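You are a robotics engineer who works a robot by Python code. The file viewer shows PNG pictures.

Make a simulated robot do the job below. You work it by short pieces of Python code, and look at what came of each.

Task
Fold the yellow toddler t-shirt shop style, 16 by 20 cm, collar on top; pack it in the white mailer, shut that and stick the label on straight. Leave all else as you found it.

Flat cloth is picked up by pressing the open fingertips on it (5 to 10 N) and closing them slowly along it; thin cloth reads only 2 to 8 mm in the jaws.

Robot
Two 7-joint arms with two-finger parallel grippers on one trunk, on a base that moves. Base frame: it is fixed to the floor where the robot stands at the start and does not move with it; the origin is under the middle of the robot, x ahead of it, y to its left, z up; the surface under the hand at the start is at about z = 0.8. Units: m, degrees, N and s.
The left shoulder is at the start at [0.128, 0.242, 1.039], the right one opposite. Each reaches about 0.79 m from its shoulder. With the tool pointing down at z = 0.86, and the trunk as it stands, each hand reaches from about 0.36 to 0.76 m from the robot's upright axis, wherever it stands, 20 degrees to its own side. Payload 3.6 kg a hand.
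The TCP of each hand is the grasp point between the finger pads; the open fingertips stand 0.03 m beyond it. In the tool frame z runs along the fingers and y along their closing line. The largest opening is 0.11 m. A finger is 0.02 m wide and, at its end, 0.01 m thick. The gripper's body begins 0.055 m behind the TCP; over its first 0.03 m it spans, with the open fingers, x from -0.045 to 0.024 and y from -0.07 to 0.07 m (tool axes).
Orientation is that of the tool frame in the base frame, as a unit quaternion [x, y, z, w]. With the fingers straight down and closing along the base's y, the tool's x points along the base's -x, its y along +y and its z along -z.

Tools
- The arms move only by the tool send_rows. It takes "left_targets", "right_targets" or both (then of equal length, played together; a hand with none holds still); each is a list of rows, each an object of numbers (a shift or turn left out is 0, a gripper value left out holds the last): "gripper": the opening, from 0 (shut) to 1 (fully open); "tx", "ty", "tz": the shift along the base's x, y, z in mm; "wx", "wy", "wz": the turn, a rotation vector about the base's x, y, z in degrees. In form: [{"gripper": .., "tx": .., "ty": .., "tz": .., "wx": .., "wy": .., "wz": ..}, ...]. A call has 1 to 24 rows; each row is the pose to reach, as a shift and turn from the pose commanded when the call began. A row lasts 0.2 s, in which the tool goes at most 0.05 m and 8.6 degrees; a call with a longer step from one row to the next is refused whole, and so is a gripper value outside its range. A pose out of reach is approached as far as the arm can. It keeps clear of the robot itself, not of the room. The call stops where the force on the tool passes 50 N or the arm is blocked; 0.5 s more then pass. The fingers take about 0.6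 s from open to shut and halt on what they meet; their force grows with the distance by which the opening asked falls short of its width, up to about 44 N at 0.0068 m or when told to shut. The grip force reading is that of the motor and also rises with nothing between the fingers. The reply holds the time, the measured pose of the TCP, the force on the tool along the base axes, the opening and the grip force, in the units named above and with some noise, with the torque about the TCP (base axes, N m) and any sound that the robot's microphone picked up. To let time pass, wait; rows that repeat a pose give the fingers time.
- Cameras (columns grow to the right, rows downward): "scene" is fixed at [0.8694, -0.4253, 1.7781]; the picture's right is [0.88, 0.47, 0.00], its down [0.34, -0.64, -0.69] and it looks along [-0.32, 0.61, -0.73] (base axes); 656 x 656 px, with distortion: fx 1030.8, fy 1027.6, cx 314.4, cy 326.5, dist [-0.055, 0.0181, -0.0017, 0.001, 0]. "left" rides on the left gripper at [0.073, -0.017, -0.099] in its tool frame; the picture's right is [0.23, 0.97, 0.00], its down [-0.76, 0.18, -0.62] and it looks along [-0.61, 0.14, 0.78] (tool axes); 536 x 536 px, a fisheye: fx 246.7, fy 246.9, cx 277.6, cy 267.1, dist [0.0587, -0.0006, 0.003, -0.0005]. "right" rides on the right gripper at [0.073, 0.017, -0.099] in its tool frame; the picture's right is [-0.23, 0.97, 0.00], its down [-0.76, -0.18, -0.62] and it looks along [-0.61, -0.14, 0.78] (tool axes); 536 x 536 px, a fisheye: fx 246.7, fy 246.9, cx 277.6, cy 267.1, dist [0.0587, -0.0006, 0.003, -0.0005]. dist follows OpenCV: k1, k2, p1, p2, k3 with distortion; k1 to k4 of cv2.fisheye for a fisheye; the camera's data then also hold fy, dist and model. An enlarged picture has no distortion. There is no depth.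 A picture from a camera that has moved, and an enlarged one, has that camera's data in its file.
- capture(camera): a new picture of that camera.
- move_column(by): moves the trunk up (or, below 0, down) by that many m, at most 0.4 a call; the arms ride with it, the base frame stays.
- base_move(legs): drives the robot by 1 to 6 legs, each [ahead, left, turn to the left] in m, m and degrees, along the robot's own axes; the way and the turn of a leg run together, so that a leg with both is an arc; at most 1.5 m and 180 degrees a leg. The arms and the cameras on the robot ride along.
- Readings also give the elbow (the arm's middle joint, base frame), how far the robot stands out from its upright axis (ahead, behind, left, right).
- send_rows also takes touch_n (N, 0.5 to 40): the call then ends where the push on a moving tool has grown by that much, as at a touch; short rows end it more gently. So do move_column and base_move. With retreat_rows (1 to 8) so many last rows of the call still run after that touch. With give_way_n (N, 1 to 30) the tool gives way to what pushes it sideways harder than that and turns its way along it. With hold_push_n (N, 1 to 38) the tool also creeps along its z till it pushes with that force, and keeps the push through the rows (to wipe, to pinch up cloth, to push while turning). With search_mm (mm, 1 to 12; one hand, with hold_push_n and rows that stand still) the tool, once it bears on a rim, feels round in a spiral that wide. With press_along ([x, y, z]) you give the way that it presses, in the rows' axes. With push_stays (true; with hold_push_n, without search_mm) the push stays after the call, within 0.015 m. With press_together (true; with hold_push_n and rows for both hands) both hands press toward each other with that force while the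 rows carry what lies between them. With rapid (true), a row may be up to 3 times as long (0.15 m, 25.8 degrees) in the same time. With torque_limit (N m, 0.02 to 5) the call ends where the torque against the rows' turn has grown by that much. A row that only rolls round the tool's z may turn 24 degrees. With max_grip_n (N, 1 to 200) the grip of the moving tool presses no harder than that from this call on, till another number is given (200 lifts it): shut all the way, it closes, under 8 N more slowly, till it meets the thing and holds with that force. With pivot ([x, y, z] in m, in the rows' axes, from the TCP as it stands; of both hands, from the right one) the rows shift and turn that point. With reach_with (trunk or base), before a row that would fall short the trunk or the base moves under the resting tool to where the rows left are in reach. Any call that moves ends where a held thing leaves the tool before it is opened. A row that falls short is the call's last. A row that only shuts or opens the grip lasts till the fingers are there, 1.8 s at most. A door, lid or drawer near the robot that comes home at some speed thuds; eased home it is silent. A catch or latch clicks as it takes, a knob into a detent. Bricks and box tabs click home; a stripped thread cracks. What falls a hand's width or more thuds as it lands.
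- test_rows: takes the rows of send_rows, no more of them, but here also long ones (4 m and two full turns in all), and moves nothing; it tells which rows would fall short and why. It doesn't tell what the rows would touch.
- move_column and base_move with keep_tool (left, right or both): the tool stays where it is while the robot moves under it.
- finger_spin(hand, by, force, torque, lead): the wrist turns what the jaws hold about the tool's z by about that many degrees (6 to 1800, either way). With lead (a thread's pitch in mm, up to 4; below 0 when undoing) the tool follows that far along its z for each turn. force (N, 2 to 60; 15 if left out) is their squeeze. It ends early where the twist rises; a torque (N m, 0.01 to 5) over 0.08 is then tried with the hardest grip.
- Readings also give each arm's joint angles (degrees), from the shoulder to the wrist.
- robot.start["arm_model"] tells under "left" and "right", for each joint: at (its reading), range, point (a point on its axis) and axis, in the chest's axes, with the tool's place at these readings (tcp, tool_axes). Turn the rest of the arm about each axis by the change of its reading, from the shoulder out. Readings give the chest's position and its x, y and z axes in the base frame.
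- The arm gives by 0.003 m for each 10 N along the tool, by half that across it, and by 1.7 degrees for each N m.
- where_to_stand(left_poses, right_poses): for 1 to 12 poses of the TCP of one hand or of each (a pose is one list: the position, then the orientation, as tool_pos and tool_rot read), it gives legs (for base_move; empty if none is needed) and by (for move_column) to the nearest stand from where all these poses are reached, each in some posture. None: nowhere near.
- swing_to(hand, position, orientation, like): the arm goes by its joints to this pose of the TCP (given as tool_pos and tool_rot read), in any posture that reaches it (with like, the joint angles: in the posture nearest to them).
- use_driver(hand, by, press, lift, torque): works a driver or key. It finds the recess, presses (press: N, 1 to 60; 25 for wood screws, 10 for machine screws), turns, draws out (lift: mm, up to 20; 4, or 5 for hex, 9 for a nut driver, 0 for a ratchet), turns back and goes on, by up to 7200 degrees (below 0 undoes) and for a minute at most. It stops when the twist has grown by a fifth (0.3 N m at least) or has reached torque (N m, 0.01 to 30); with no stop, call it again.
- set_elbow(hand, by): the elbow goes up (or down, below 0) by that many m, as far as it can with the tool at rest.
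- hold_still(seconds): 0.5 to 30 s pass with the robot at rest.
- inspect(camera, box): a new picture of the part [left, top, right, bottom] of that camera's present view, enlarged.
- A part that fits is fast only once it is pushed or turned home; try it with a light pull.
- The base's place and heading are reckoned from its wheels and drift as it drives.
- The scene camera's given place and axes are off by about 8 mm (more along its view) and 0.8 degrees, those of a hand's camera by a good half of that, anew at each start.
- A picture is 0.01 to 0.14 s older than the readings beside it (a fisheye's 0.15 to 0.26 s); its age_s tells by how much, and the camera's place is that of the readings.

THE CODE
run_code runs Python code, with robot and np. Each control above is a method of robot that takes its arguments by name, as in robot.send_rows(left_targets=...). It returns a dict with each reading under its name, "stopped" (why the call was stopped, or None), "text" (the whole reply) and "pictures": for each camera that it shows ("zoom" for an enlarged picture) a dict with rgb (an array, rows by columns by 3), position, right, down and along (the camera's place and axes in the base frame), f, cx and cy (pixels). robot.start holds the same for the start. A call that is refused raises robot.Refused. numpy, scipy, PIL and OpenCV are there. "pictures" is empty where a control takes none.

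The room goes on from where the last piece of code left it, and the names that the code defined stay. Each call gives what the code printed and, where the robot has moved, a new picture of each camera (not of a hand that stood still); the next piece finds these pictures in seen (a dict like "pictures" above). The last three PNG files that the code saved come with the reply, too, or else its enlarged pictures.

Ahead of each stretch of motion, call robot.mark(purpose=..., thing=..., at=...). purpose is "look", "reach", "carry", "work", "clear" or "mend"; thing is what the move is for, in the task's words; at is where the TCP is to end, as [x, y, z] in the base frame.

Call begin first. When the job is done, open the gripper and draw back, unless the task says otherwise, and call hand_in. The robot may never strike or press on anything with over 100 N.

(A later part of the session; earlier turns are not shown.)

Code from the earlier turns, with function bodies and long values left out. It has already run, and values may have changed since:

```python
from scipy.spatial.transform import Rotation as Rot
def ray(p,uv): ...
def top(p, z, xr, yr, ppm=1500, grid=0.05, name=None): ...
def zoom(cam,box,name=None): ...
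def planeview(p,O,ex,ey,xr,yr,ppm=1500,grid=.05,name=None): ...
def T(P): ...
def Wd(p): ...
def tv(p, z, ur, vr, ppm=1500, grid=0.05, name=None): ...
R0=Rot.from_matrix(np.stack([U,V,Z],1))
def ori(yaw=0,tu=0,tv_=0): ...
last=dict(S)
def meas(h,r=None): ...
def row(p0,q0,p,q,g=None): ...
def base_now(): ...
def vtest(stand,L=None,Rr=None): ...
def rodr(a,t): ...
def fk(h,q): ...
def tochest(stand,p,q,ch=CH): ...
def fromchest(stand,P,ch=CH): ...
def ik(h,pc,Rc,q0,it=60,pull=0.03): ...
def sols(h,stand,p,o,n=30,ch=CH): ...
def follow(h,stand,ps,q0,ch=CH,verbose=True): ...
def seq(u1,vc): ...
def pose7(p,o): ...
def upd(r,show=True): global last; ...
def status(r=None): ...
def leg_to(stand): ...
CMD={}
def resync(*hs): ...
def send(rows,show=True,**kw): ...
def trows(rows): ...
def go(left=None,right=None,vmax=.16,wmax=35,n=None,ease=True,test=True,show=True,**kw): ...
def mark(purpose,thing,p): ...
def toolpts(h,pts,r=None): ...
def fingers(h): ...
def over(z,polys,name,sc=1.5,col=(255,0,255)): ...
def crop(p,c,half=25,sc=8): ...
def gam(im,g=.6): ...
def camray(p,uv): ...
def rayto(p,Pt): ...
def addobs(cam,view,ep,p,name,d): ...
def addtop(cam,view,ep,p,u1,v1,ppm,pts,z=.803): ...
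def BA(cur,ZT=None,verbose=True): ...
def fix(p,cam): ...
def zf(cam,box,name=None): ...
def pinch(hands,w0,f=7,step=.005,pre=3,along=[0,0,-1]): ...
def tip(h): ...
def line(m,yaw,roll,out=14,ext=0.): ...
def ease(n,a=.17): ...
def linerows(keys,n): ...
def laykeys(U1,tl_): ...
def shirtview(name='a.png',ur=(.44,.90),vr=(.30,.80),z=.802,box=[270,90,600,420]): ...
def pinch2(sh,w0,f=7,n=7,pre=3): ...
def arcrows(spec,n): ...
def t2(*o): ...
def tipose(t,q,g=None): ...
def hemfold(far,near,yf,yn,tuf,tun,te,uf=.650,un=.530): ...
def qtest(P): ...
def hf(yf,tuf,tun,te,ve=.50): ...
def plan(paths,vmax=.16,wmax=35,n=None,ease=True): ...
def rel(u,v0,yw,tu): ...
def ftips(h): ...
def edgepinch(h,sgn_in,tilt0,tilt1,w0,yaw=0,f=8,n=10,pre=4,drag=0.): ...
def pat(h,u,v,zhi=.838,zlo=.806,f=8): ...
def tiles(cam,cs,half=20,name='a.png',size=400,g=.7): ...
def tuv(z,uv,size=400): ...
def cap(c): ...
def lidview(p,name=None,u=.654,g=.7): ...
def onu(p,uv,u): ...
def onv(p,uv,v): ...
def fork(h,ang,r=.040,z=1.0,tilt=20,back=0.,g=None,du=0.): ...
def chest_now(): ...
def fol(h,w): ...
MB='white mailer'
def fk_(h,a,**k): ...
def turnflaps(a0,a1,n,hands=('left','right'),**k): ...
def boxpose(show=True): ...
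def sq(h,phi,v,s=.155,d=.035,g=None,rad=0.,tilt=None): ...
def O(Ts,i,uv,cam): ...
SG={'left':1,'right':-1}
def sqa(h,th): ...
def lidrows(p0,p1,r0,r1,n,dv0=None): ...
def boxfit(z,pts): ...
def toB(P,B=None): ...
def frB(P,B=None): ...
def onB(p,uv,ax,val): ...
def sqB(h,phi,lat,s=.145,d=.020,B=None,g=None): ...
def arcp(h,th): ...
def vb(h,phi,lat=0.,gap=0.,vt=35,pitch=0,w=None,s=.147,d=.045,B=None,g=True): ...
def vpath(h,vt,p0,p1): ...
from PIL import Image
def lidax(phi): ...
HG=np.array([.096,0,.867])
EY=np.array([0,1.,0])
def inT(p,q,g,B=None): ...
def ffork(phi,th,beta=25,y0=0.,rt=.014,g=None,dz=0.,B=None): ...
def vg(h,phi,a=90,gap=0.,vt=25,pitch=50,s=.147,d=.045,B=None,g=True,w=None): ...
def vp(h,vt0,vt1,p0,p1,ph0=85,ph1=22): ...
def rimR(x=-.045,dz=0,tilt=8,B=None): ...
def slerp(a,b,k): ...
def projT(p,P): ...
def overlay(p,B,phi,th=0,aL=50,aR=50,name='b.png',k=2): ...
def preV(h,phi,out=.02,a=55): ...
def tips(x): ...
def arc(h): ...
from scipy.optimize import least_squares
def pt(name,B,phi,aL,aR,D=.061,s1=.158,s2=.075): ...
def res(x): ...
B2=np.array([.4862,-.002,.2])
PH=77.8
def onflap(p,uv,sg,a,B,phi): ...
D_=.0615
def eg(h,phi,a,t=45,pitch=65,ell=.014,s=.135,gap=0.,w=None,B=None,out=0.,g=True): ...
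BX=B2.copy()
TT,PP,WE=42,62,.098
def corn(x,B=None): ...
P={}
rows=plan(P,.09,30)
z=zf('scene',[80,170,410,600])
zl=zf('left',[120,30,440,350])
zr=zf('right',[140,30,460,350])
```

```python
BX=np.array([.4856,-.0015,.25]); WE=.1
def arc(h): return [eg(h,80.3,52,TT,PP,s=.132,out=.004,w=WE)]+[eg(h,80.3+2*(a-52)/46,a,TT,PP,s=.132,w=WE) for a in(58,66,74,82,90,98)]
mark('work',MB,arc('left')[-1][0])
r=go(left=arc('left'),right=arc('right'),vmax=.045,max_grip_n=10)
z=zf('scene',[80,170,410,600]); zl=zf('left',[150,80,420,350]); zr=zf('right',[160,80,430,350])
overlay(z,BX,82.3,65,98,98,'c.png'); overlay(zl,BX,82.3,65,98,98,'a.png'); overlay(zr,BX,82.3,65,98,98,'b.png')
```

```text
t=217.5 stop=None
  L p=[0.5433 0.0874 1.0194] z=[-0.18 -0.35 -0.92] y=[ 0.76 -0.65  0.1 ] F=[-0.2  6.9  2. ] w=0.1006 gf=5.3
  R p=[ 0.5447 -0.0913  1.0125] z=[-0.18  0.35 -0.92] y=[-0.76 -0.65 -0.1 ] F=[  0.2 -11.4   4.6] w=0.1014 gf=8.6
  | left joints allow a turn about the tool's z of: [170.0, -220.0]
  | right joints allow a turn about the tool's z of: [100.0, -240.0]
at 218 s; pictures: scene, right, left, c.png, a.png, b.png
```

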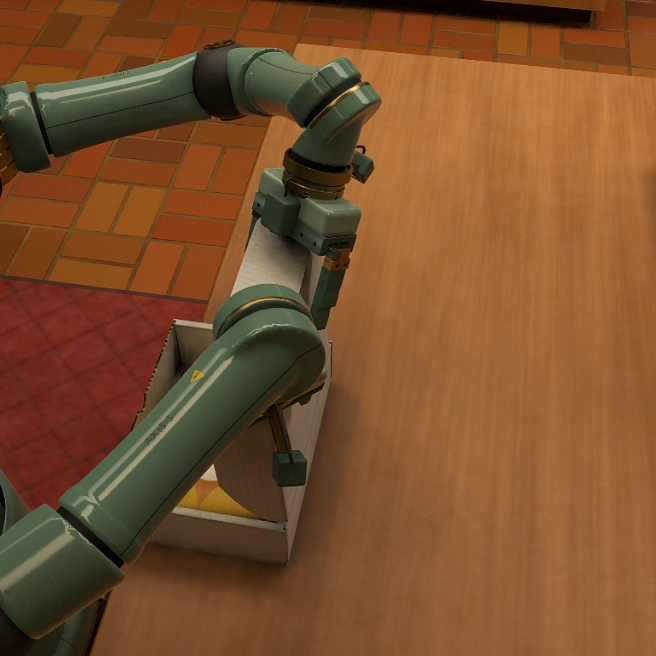

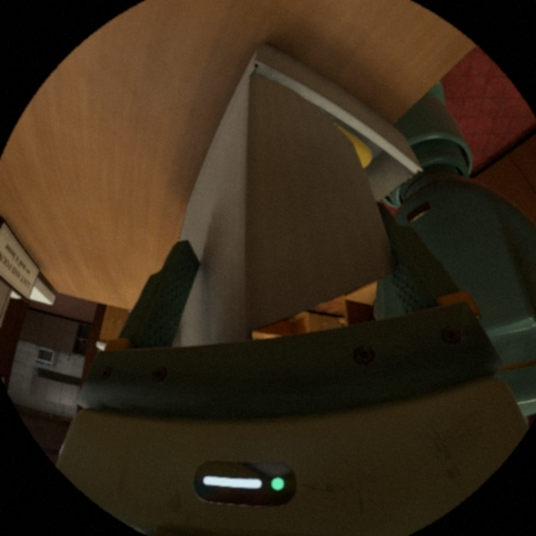

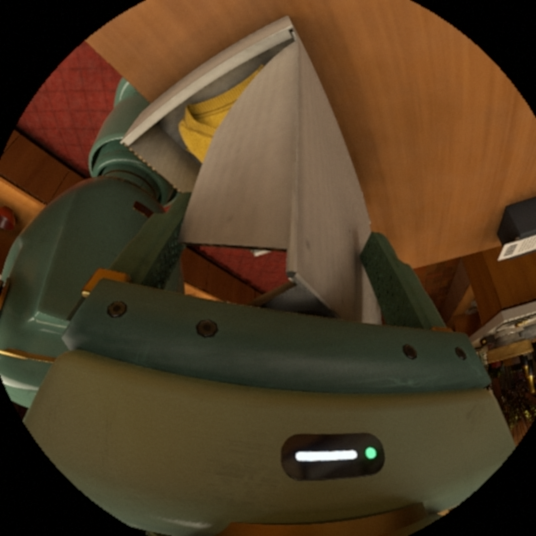

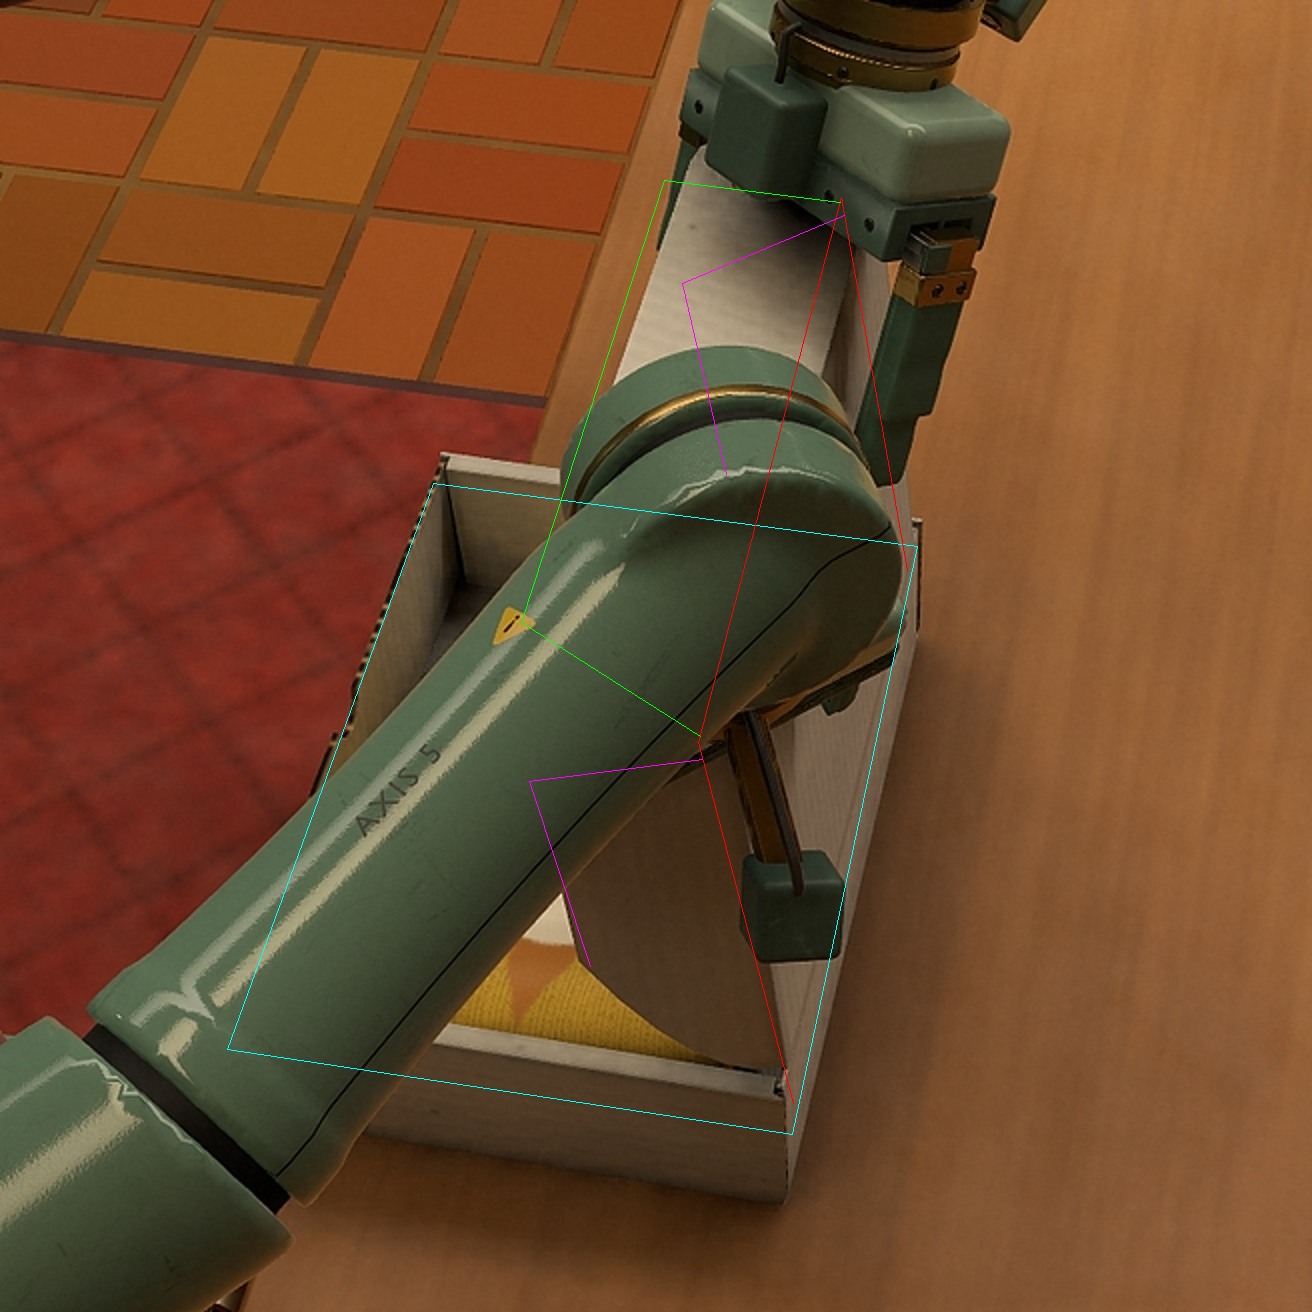

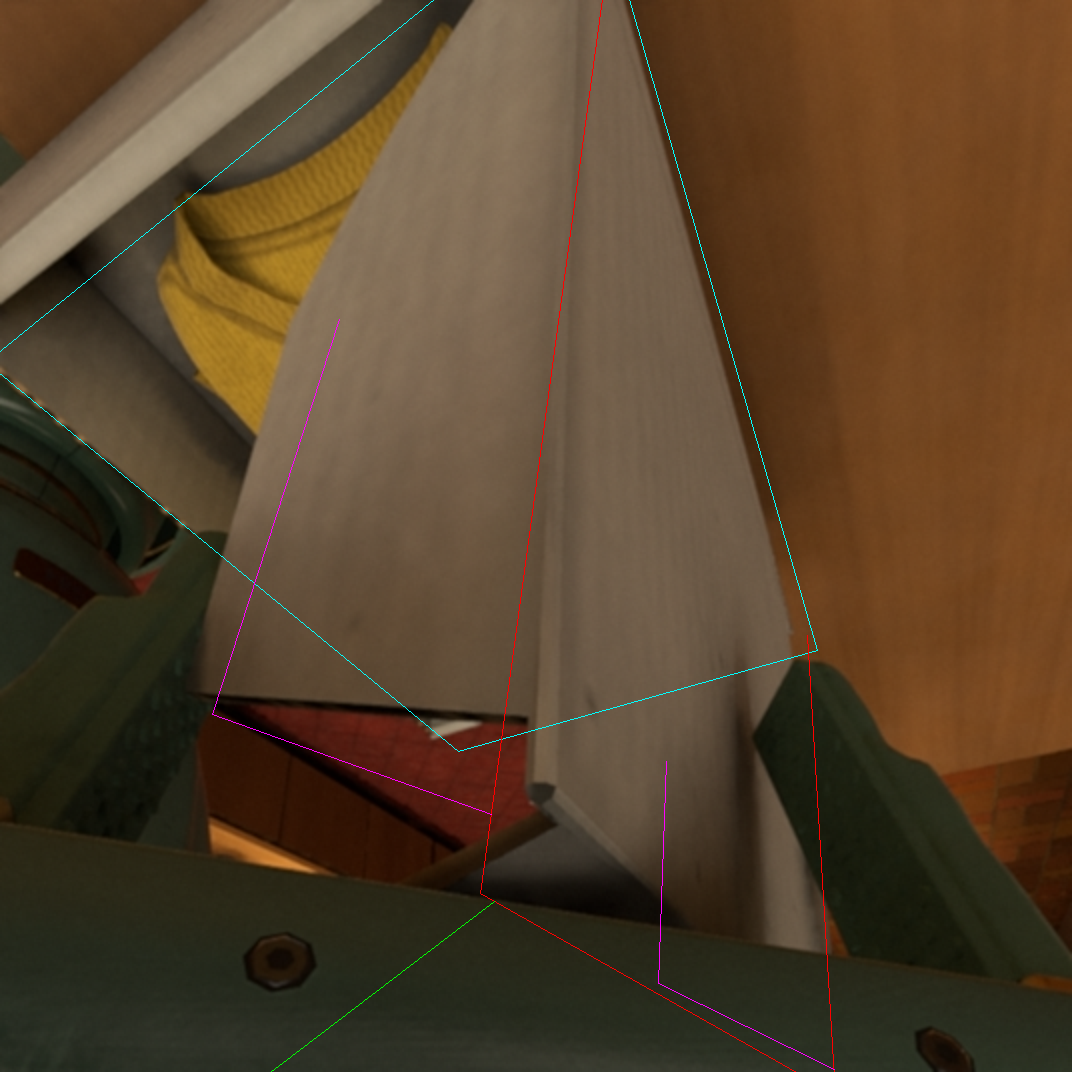

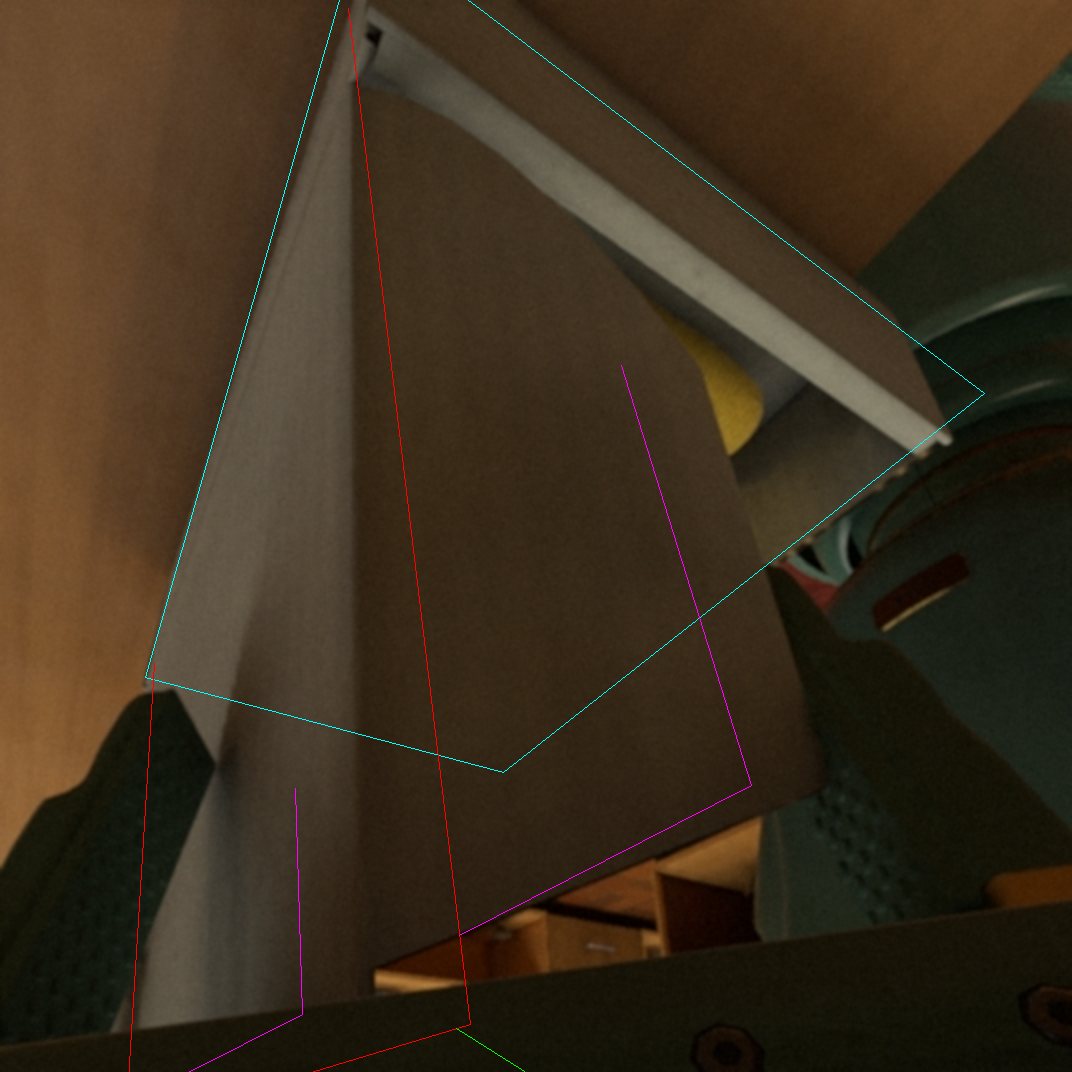

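```python
def pt(name,B,phi,aL,aR,th=65):
    es,en=lidax(phi)
    def fl(sg,a,s,d): return HG+EY*sg*.1215+es*s+(EY*sg*np.cos(np.radians(a))-en*np.sin(np.radians(a)))*d
    M={'FR':(-.098,-.134,.868),'FL':(-.098,.134,.868),'BR':(.098,-.134,.868),'BL':(.098,.134,.868),
       'BRb':(.098,-.134,.797),'BLb':(.098,.134,.797),'FRb':(-.098,-.134,.797),'FLb':(-.098,.134,.797),
       'CL':HG+es*.192+EY*.1215,'CR':HG+es*.192-EY*.1215,'L1':fl(1,aL,.162,.0605),'L2':fl(1,aL,.085,.0605),'R1':fl(-1,aR,.162,.0605),'R2':fl(-1,aR,.085,.0605),
       'L0':fl(1,aL,.184,.001),'R0':fl(-1,aR,.184,.001)}
    return frB(M[name],B)
def projany(p,P,off=np.zeros(3)):
    d=Wd(np.array(P,float)+off)-p['position']; x,y,zz=d@p['right'],d@p['down'],d@p['along']
    if p.get('model')=='fisheye' or 'fish' in str(p.get('model','')):
        rr=np.hypot(x,y); t=np.arctan2(rr,zz); k=[.0587,-.0006,.003,-.0005]; td=t*(1+k[0]*t**2+k[1]*t**4+k[2]*t**6+k[3]*t**8)
        return np.array([p['cx']+246.7*td*x/rr,p['cy']+246.9*td*y/rr])
    return np.array([p['cx']+p['f']*x/zz,p['cy']+p['f']*y/zz])
def fitstate(obs,x0,sig=.003):
    def res(x):
        o=[]
        for cam,p,n,uv in obs:
            off={'s':np.zeros(3),'l':x[6:9],'r':x[9:12]}[cam]
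            dist=np.linalg.norm(Wd(pt(n,x[:3],*x[3:6]))-p['position'])
            o.append((projany(p,pt(n,x[:3],*x[3:6]),off)-uv)*dist/p['f']/.001)
        return np.concatenate(o+[x[6:]/sig,(x[3:6]-np.array(x0[3:6]))/100])
    s=least_squares(res,list(x0)+[0]*6,x_scale=[.01,.01,1,1,1,1]+[.01]*6)
    print('B',s.x[:3].round(4),'phi %.1f aL %.1f aR %.1f'%tuple(s.x[3:6]),'offL',(s.x[6:9]*1000).round(1),'offR',(s.x[9:]*1000).round(1)); print(res(s.x)[:-9].round(1)); return s.x
cl,cr=cap('left'),cap('right'); print(cl.get('model'))
H=lambda a,b:(a/2-.25,b/2-.25)
obs=[('s',z,'FL',H(442,454)),('s',z,'BL',H(920,520)),('s',z,'BR',H(783,1097)),('s',z,'BRb',H(788,1203)),('s',z,'R2',H(580,961)),
     ('l',zl,'L1',H(200,693)),('l',zl,'L0',H(528,720)),('l',zl,'CL',H(541,793)),('l',zl,'L2',H(296,318)),('l',cl,'BL',(293,28)),('l',cl,'FL',(121,140)),
     ('r',zr,'BR',H(365,8)),('r',zr,'FR',H(951,438)),('r',zr,'R1',H(826,785)),('r',zr,'R2',H(700,372)),('r',zr,'R0',H(375,968))]
X=fitstate(obs,[.485,.01,0,83,98,80])
for h in('left','right'):
    p,q=meas(h); es,en=lidax(X[3])
    for c in corn((p,q,last[h+'_width']),X[:3]): print(h,'s,y,en',np.round([(c-HG)@es,c[1],(c-HG)@en],4))
```

```text
fisheye
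B [ 0.4828  0.0134 -0.7537] phi 86.1 aL 98.6 aR 68.4 offL [ 0.6 -1.1 -3.2] offR [-0.1 -2.8  0.6]
[ 0.2 -0.2  0.6  0.5  0.4  0.4 -0.3  1.1 -0.8 -1.3 -1.9 -1.1  0.6 -1.
  0.1  0.1 -0.8  3.4  0.4 -3.3  2.3  1.   0.5  0.2 -1.   0.   1.1 -1.1
  1.2  0.6 -2.1  0.1]
left s,y,en [ 0.129   0.0895 -0.0774]
left s,y,en [0.1338 0.0256 0.0001]
right s,y,en [ 0.1265 -0.0539  0.0022]
right s,y,en [ 0.1221 -0.1204 -0.0742]
at 218 s; pictures: none, as the robot has not moved
```

```python
M214={'left':np.array([0.5515,0.1595,1.0186]),'right':np.array([0.5534,-0.1636,1.0114])}
for h in SG:
    d=M214[h]-P[h][-1][0]; print(h,'cmd offset',d.round(4),'now',(meas(h)[0]-CMD[h][0]).round(4),np.degrees((meas(h)[1]*CMD[h][1].inv()).as_rotvec()).round(1))
CMD['right'][0]=CMD['right'][0]+[0.001,0,-.0062]
BX=X[:3].copy(); PH=X[3]
es,en=lidax(PH); QB=Rot.from_euler('z',BX[2],degrees=True)
fd=lambda a: -EY*np.cos(np.radians(a))-en*np.sin(np.radians(a))
p,q,w=CMD['right']; up=-q.apply([0,1,0])
WR=[]
for a,k,ww in((68.4,0,.1),(70,.2,.108),(77,.5,.108),(84,.8,.108),(91,1,.108),(98,1,.108)):
    WR.append((p+QB.apply(.0605*(fd(a)-fd(68.4))+es*.006*k)+up*(ww-.102)/2*(ww>.1),q,ww))
WR=WR[1:]
rows=plan({'right':WR},.03,30); print(len(rows['right']),trows(rows)); print(up.round(2),[x[0].round(4) for x in WR])
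```

```text
left cmd offset [-0.0005 -0.0005  0.0004] now [0.0008 0.0016 0.0022] [ 0.2 -0.2  1.6]
right cmd offset [ 0.0003 -0.     -0.0068] now [ 0.0014 -0.0031 -0.0047] [-0.3  0.  -2. ]
7 every row is in reach
[0.73 0.67 0.1 ] [array([ 0.5458, -0.0846,  1.0125]), array([ 0.5437, -0.0775,  1.0141]), array([ 0.5424, -0.0702,  1.0158]), array([ 0.5421, -0.0628,  1.017 ]), array([ 0.5428, -0.0555,  1.017 ])]
at 218 s; pictures: scene
```

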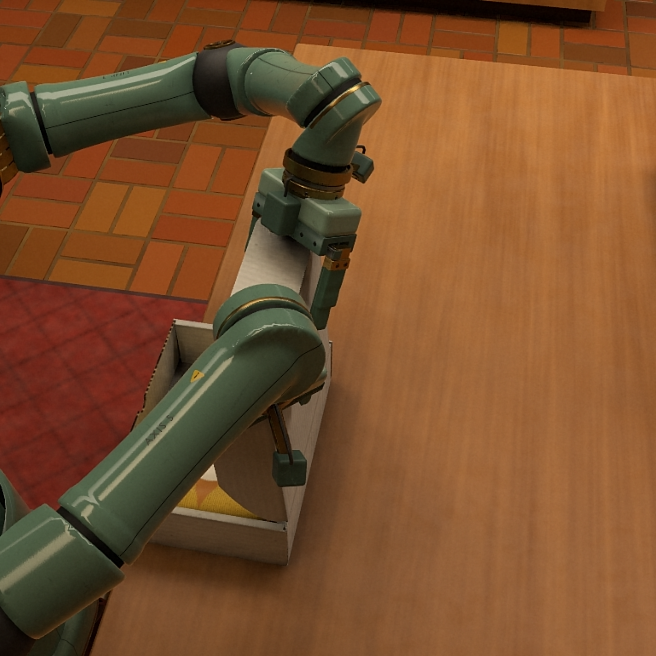

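```python
def rp(a,k,sh): return (p+QB.apply(.0605*(fd(a)-fd(68.4))+es*.006*k-EY*.003*min(1,k*2))+up*.003*sh,q,.108)
R_=[rp(68.4,0,.2),rp(69,.15,.7),rp(72,.35,1),rp(77,.6,1),rp(83,.8,1),rp(89,1,1),rp(94,1,1),rp(97.5,1,1),rp(98.5,1,1)]
mark('work',MB,R_[-1][0])
r=send({'right':R_})
z=zf('scene',[80,170,410,600],'c.png'); zl=zf('left',[150,80,420,350],'a.png'); zr=zf('right',[160,80,430,350],'b.png')
```

```text
t=219.8 stop=None
  L p=[0.5434 0.0881 1.0189] z=[-0.18 -0.34 -0.92] y=[ 0.74 -0.66  0.1 ] F=[0.4 8.6 3.5] w=0.1006 gf=4.4
  R p=[ 0.5433 -0.0608  1.0178] z=[-0.19  0.36 -0.92] y=[-0.74 -0.66 -0.11] F=[  1.3 -11.8   1.8] w=0.1086 gf=3.3
  | right joints allow a turn about the tool's z of: [100.0, -240.0]
at 220 s; pictures: scene, right, c.png, a.png, b.png
```

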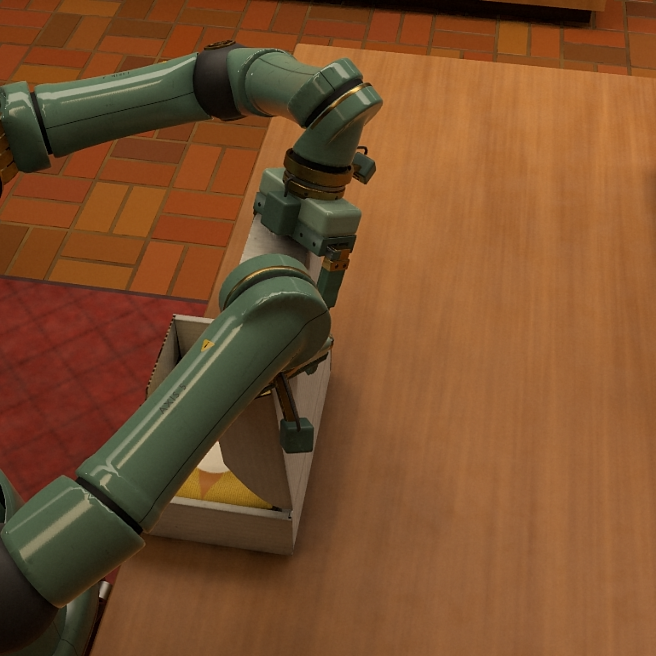

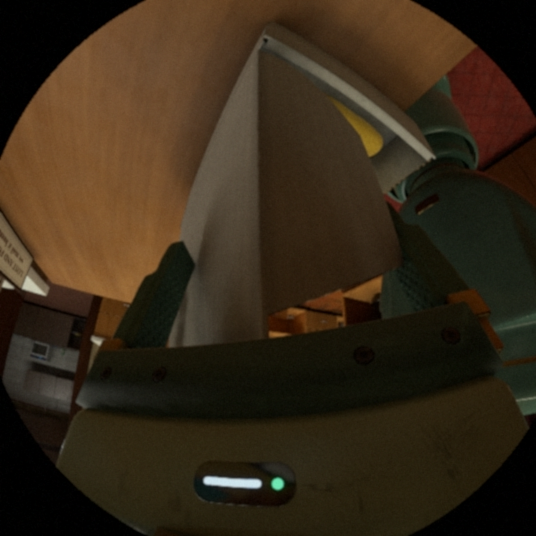

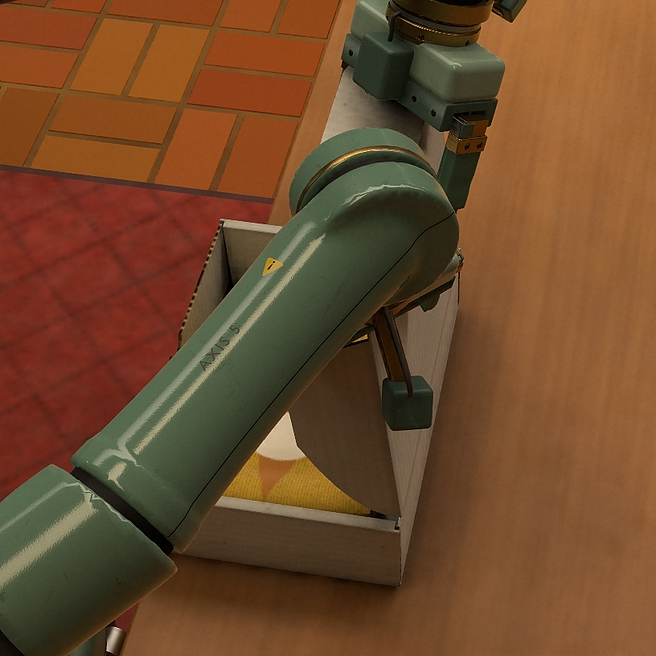

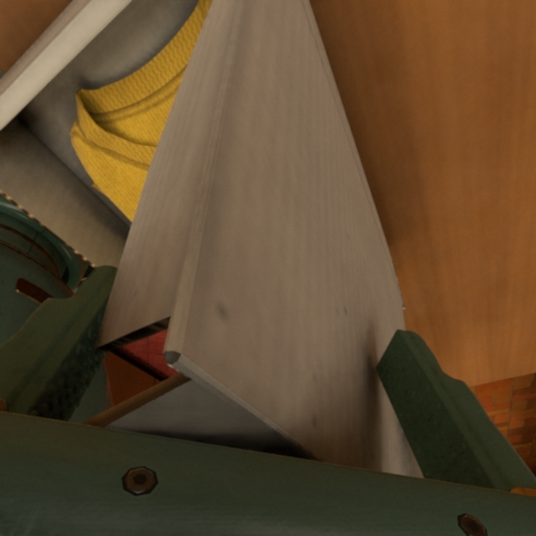

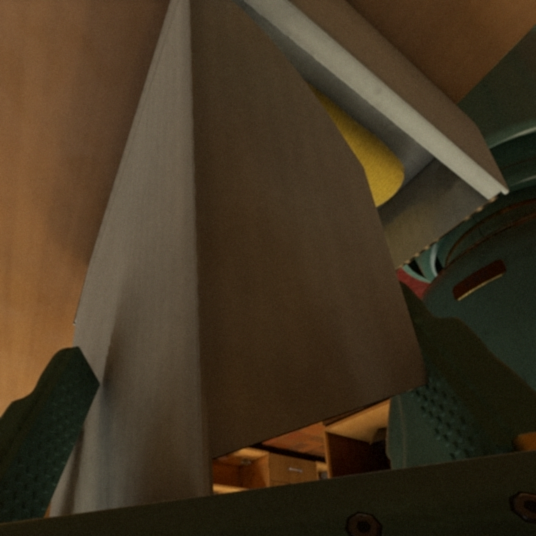

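```python
def ptx(n,x):
    P_=toB(pt(n,np.array([0,0,0.]),*x[3:6]),np.zeros(3))-[0,0,.797]
    return frB(Rot.from_euler('xy',x[12:14],degrees=True).apply(P_)+[0,0,.797+x[14]],x[:3])
def fitstate(obs,x0,sig=.002,free=1.):
    def res(x):
        o=[]
        for cam,p,n,uv in obs:
            off={'s':np.zeros(3),'l':x[6:9],'r':x[9:12]}[cam]; Q=ptx(n,x)
            o.append((projany(p,Q,off)-uv)*np.linalg.norm(Wd(Q)-p['position'])/p['f']/.001)
        return np.concatenate(o+[(x[6:12]-np.array([.6,-1.1,-3.2,0,-2.8,.6])/1000)/sig,(x[3:6]-np.array(x0[3:6]))/100,x[12:14]/(3*free),x[14:]/(.005*free)])
    s=least_squares(res,list(x0)+[0]*9,x_scale=[.01,.01,1,1,1,1]+[.01]*6+[1,1,.01])
    print('B',s.x[:3].round(4),'phi %.1f aL %.1f aR %.1f'%tuple(s.x[3:6]),'offL',(s.x[6:9]*1000).round(1),'offR',(s.x[9:12]*1000).round(1),'roll,pitch,dz',s.x[12:].round(4)); print(res(s.x)[:-12].round(1)); return s.x
cl,cr=cap('left'),cap('right')
Image.fromarray(cl['rgb']).save('a.png')
obs=[('s',z,'FL',(220,220)),('s',z,'BL',(463,250)),('s',z,'BR',(400,528)),('s',z,'BRb',(401,585)),('s',z,'R2',(293,450)),
     ('l',zl,'L1',(102,347)),('l',zl,'L0',(168,325)),('l',zl,'CL',(172,358)),('l',zl,'L2',(133,222)),
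     ('r',cr,'BR',(265,34)),('r',zr,'FR',(507,192)),('r',zr,'R1',(426,384)),('r',zr,'R2',(363,168)),('r',zr,'R0',(213,460))]
X=fitstate(obs,[.485,.02,0,86,110,80])
for h in SG: print(h,R0.inv().apply(last[h+'_wrist_torque']).round(2))
```

```text
B [0.4828 0.0213 0.4255] phi 85.7 aL 112.6 aR 79.3 offL [-12.8  -9.5  -7.6] offR [-0.1 -1.2 -0.1] roll,pitch,dz [-1.138   0.0567  0.0024]
[ 0.2 -0.1 -2.8 -0.1 -0.7  2.2 -0.9  1.8  1.5 -3.  -1.9  4.4 -0.8  2.5
 -2.   3.   5.5 -8.5 -0.5  1.3 -0.2 -0.3  1.5 -1.4  2.   1.  -3.1 -0.2]
left [ 0.25 -0.06  0.3 ]
right [ 0.25 -0.29 -0.65]
at 220 s; pictures: a.png
```

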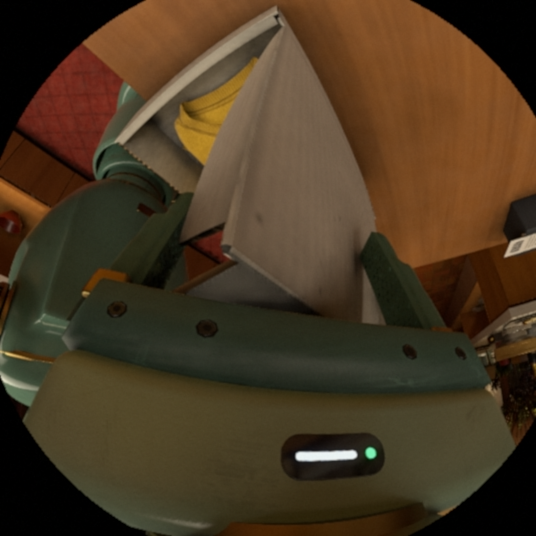

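```python
obs=[('s',z,'FL',(220,220)),('s',z,'BL',(463,250)),('s',z,'BR',(400,528)),('s',z,'BRb',(401,585)),('s',z,'R2',(293,450)),
     ('l',zl,'L1',(102,347)),('l',zl,'CL',(172,358)),('l',zl,'L2',(133,222)),('l',cl,'BL',(279,14)),('l',cl,'FL',(115,141)),('l',zl,'BR',(403,307)),
     ('r',cr,'BR',(265,34)),('r',zr,'FR',(507,192)),('r',zr,'R1',(426,384)),('r',zr,'R2',(363,168)),('r',zr,'R0',(213,460)),('r',zr,'BL',(74,322))]
X=fitstate(obs,[.485,.02,0,86,110,80],free=3)
za=zf('scene',[130,430,330,630],'a.png'); zb=zf('right',[215,0,335,120],'b.png'); zc=zf('left',[140,170,300,330],'c.png')
```

```text
B [0.4836 0.0221 0.3823] phi 85.5 aL 115.3 aR 80.8 offL [-4.8 -0.8 -4.3] offR [-0.5 -1.4 -0.6] roll,pitch,dz [-0.6458 -0.1145  0.0029]
[  0.8  -1.2  -2.1  -1.4  -0.2   2.5  -0.1   1.6   1.5  -3.4  -0.7   3.8
  -2.    2.7   8.1 -14.8  -3.3   2.3   1.3   3.   -1.7   5.4  -0.4   0.8
  -0.9  -1.7   1.9  -2.3   1.7   1.3  -1.2  -1.3  -1.1   3.8]
at 220 s; pictures: a.png, b.png, c.png
```

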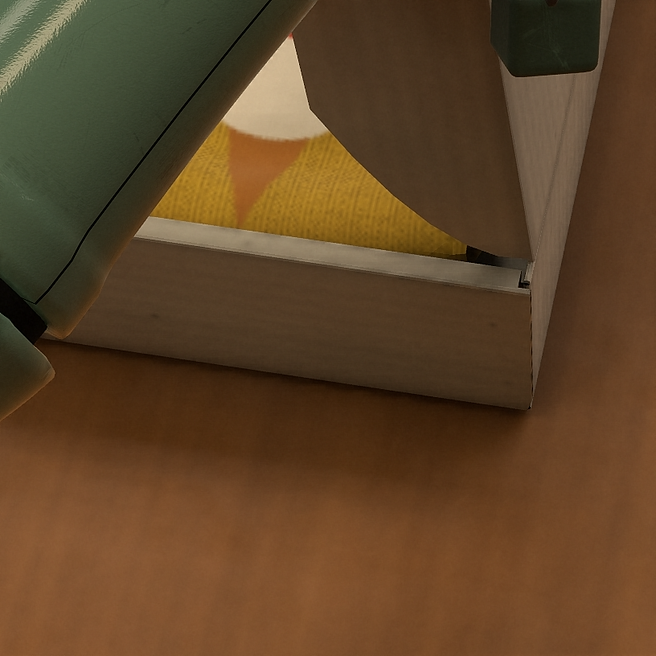

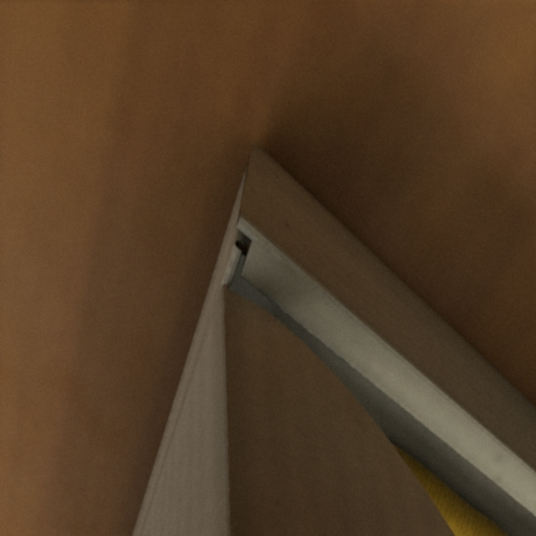

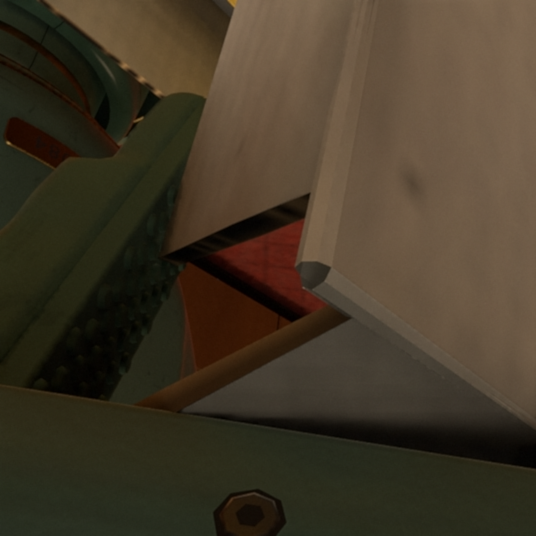

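```python
BX=X[:3].copy(); PH=X[3]; es,en=lidax(PH); QB=Rot.from_euler('z',BX[2],degrees=True)
ER=frB(HG-EY*.1215+es*.145+fd(81)*.0605); p,q,w=CMD['right']
def rr_(rot,dy,ww=.108):
    Q=Rot.from_rotvec(QB.apply(es)*np.radians(rot)); return (ER+Q.apply(p-ER)+QB.apply(EY*dy),Q*q,ww)
R_=[rr_(-1.5,-.0005),rr_(-4,-.001),rr_(-6.5,0),rr_(-8,.003),rr_(-8,.007),rr_(-8,.011),rr_(-8,.014),rr_(-8,.015)]
print(trows({'right':R_}))
mark('work',MB,R_[-1][0])
r=send({'right':R_})
for h in SG: print(h,R0.inv().apply(last[h+'_wrist_torque']).round(2))
z=zf('scene',[80,170,410,600],'c.png'); zl=zf('left',[150,80,420,350],'a.png'); zr=zf('right',[160,80,430,350],'b.png'); cl,cr=cap('left'),cap('right')
```

```text
every row is in reach
t=220.8 stop=stopped in row 3 (right hand): the held thing left the tool; the commanded pose is now the measured one
  L p=[0.5427 0.0856 1.0185] z=[-0.18 -0.34 -0.92] y=[ 0.75 -0.66  0.1 ] F=[ 1.3 -0.5  2.9] w=0.1003 gf=3.7
  R p=[ 0.5469 -0.0618  1.0175] z=[-0.16  0.37 -0.91] y=[-0.8  -0.59 -0.1 ] F=[-1.4 -1.9  1.7] w=0.1085 gf=1.0
  | right joints allow a turn about the tool's z of: [90.0, -250.0]
  | stopped in row 3 (right hand): the held thing left the tool; the commanded pose is now the measured one
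left [ 0.34 -0.09  0.25]
right [ 0.01  0.01 -0.03]
at 221 s; pictures: scene, right, c.png, a.png, b.png
```

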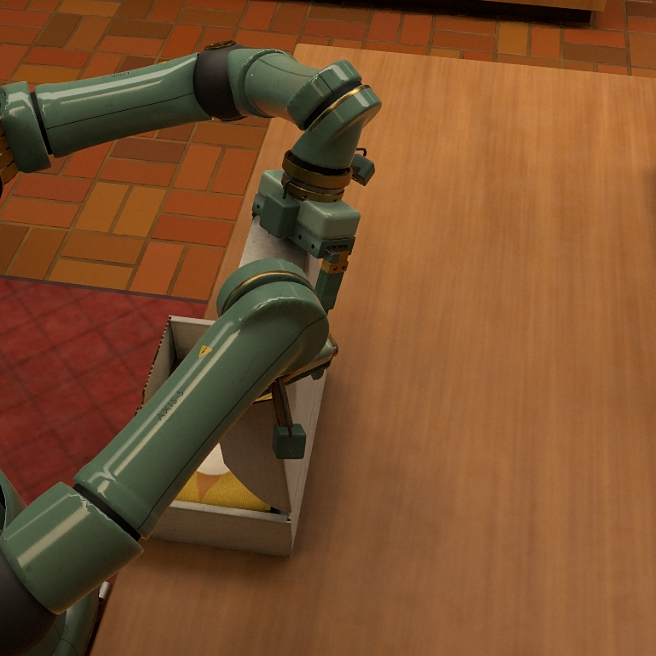

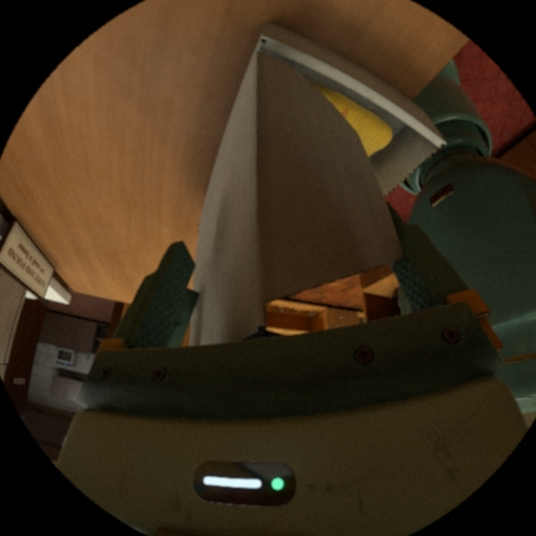

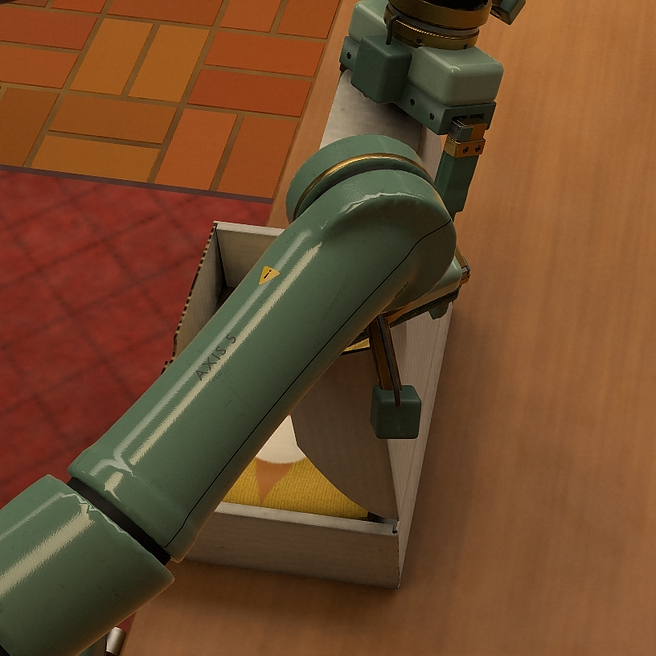

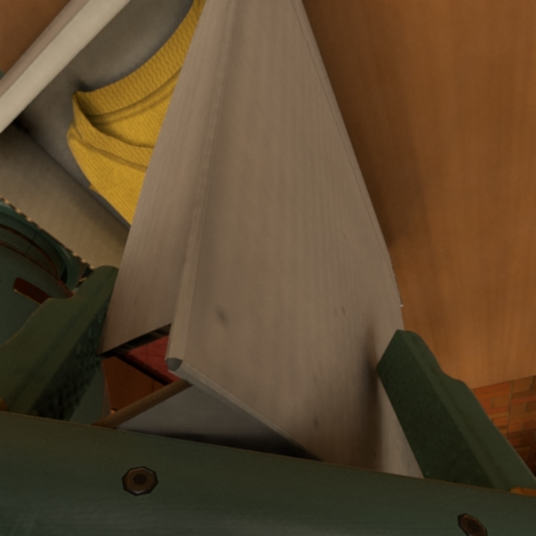

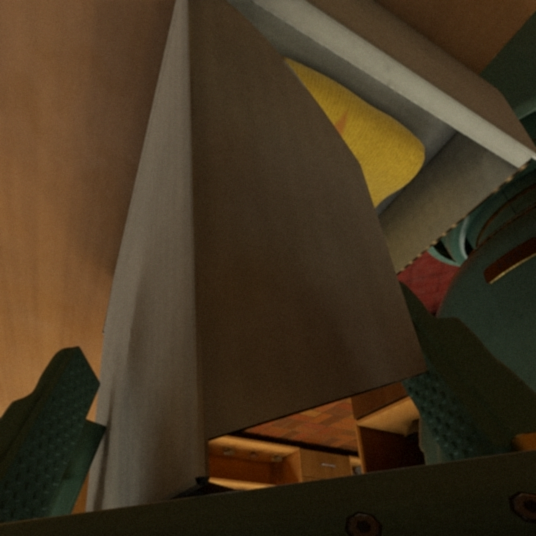

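```python
print(CMD['left'][0]-meas('left')[0])
resync('left'); CMD['left'][2]=.1
p,q,w=CMD['right']
R_=[rr_(-.4,.002),rr_(-1,.006),rr_(-1.5,.011),rr_(-1.5,.016),rr_(-1.5,.019),rr_(-1.5,.020)]
print(trows({'right':R_}))
mark('work',MB,R_[-1][0])
r=send({'right':R_})
for h in SG: print(h,R0.inv().apply(last[h+'_wrist_torque']).round(2))
z=zf('scene',[80,170,410,600],'c.png'); zl=zf('left',[150,80,420,350],'a.png'); zr=zf('right',[160,80,430,350],'b.png'); cl,cr=cap('left'),cap('right')
```

```text
[-0.0001  0.0001 -0.0013]
every row is in reach
t=222.4 stop=stopped in row 4 (left hand): the held thing left the tool; the commanded pose is now the measured one
  L p=[0.5428 0.0871 1.0187] z=[-0.18 -0.34 -0.92] y=[ 0.75 -0.66  0.1 ] F=[0.5 0.8 0.3] w=0.1001 gf=2.7
  R p=[ 0.5476 -0.0538  1.019 ] z=[-0.16  0.38 -0.91] y=[-0.81 -0.57 -0.1 ] F=[-0.9 -2.3  2.7] w=0.1085 gf=0.6
  | right joints allow a turn about the tool's z of: [90.0, -250.0]
  | stopped in row 4 (left hand): the held thing left the tool; the commanded pose is now the measured one
left [ 0.11 -0.06  0.04]
right [ 0.   -0.03  0.  ]
at 222 s; pictures: scene, right, c.png, a.png, b.png
```

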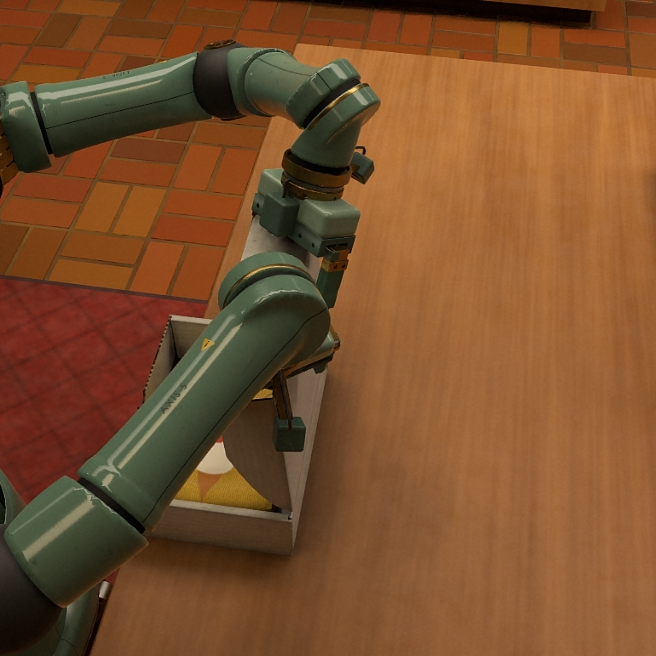

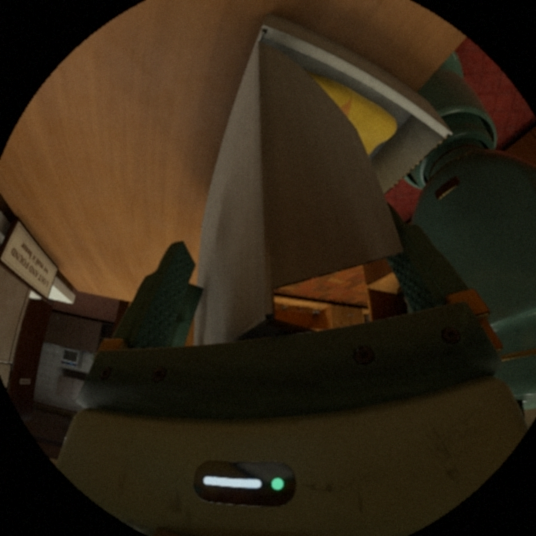

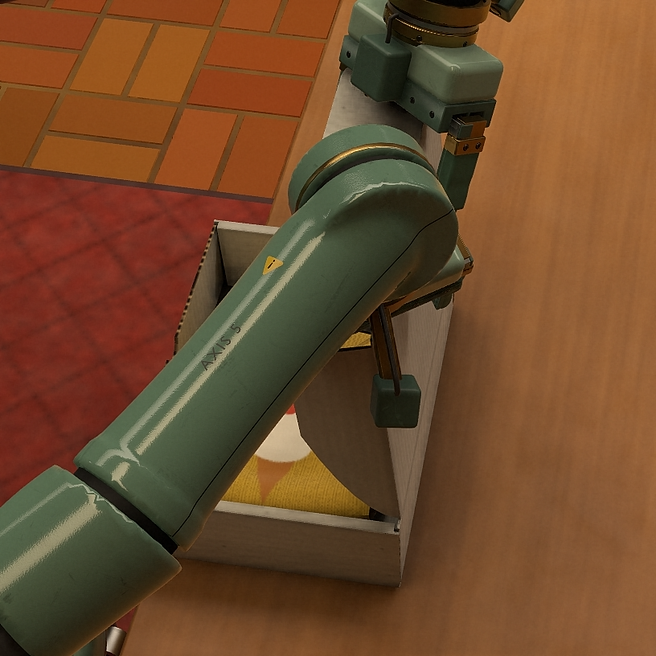

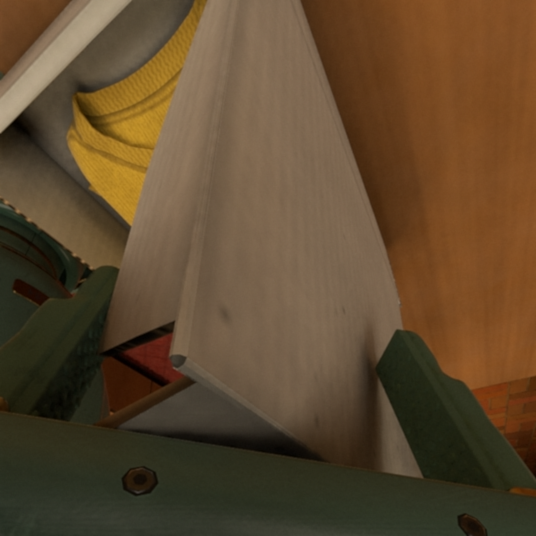

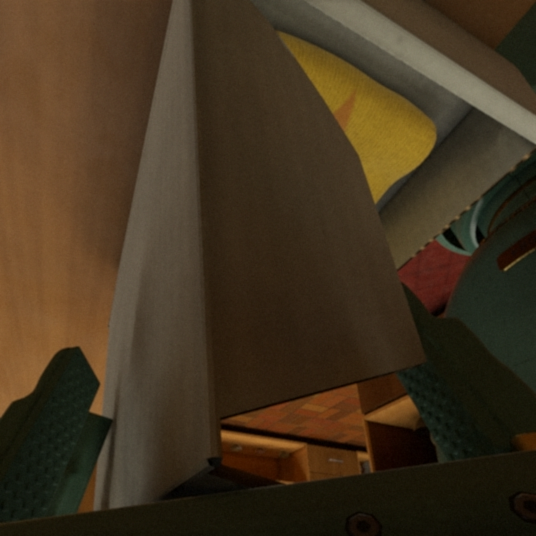

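```python
obs=[('s',z,'FL',(215,220)),('s',z,'BR',(399,529)),('s',z,'BRb',(401,586)),('s',z,'R2',(301,435)),
     ('l',zl,'L1',(102,353)),('l',zl,'CL',(178,360)),('l',zl,'BR',(400,302)),
     ('r',cr,'BR',(263,25)),('r',cr,'FR',(452,134)),('r',zr,'R1',(426,366)),('r',zr,'R2',(360,158)),('r',zr,'R0',(220,418)),('r',zr,'CR',(214,462))]
X=fitstate(obs,[.485,.02,0,86,110,85],free=1)
def handstate(X):
    es,en=lidax(X[3])
    for h in('left','right'):
        p,q=meas(h)
        for c in corn((p,q,last[h+'_width']),X[:3]): print(h,'s,y,en',np.round([(c-HG)@es,c[1],(c-HG)@en],4))
handstate(X)
```

```text
B [0.4803 0.0252 1.3835] phi 86.4 aL 114.6 aR 94.3 offL [-0.8  0.3 -4.9] offR [-0.3 -5.3  3.2] roll,pitch,dz [ 0.6717  0.0161 -0.001 ]
[-0.5 -1.3  0.4  2.9 -0.   0.2 -0.3 -1.8  0.2 -0.6 -0.5 -0.4  0.7  1.4
 -0.3  1.1 -0.8 -0.8  1.5 -2.   0.7  1.7 -0.9 -0.7 -0.6  0.7]
left s,y,en [ 0.1273  0.0777 -0.0726]
left s,y,en [0.1326 0.0103 0.0011]
right s,y,en [ 0.1335 -0.032   0.0128]
right s,y,en [ 0.1281 -0.0921 -0.0773]
at 222 s; pictures: none, as the robot has not moved
```

```python
BX=np.array([.4808,.0235,1.2]); PH=86.2
resync(); CMD['left'][2]=.1; CMD['right'][2]=.108
p,q,w=CMD['right']; up=-q.apply([0,1,0])
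def rq(dy,ww): return (p+[0,dy,0]+up*(ww-.108)/2,q,ww)
RA=[rq(.002,.108),rq(.005,.108),rq(.007,.104),rq(.007,.099),rq(.007,.096),rq(.007,.096)]
def hingerot(x,dphi,B,sh=np.zeros(3)):
    QB=Rot.from_euler('z',B[2],degrees=True); Hh=frB(HG,B); Q=Rot.from_rotvec(QB.apply(EY)*np.radians(dphi))
    return (Hh+Q.apply(x[0]-Hh)+sh,Q*x[1],x[2])
for du in(.05,.065,.08):
    S={'left':tuple(CMD['left']),'right':RA[-1]}
    Pq={h:[hingerot(S[h],d,BX,np.array([du,0,0])) for d in(0,-15,-30,-45,-52,-58)] for h in SG}
    print(du,qtest(Pq))
for x in Pq['left']: print(x[0].round(3),x[1].apply([0,0,1]).round(2))
```

```text
0.05 left hand would fall short: row 6 (row 6: joint 4 at its end (1 is at the shoulder); short by 0.006 m and 2.0 degrees; the last pose is in reach with the trunk moved by 0.05 m; with reach_with the robot looks for a place from which the rows are in reach)
0.065 every row is in reach
0.08 every row is in reach
[0.623 0.087 1.019] [-0.18 -0.34 -0.92]
[0.585 0.086 1.005] [ 0.07 -0.34 -0.94]
[0.551 0.086 0.982] [ 0.31 -0.33 -0.89]
[0.525 0.085 0.951] [ 0.53 -0.33 -0.78]
[0.516 0.085 0.935] [ 0.62 -0.32 -0.71]
[0.51  0.085 0.92 ] [ 0.69 -0.32 -0.65]
at 222 s; pictures: scene
```

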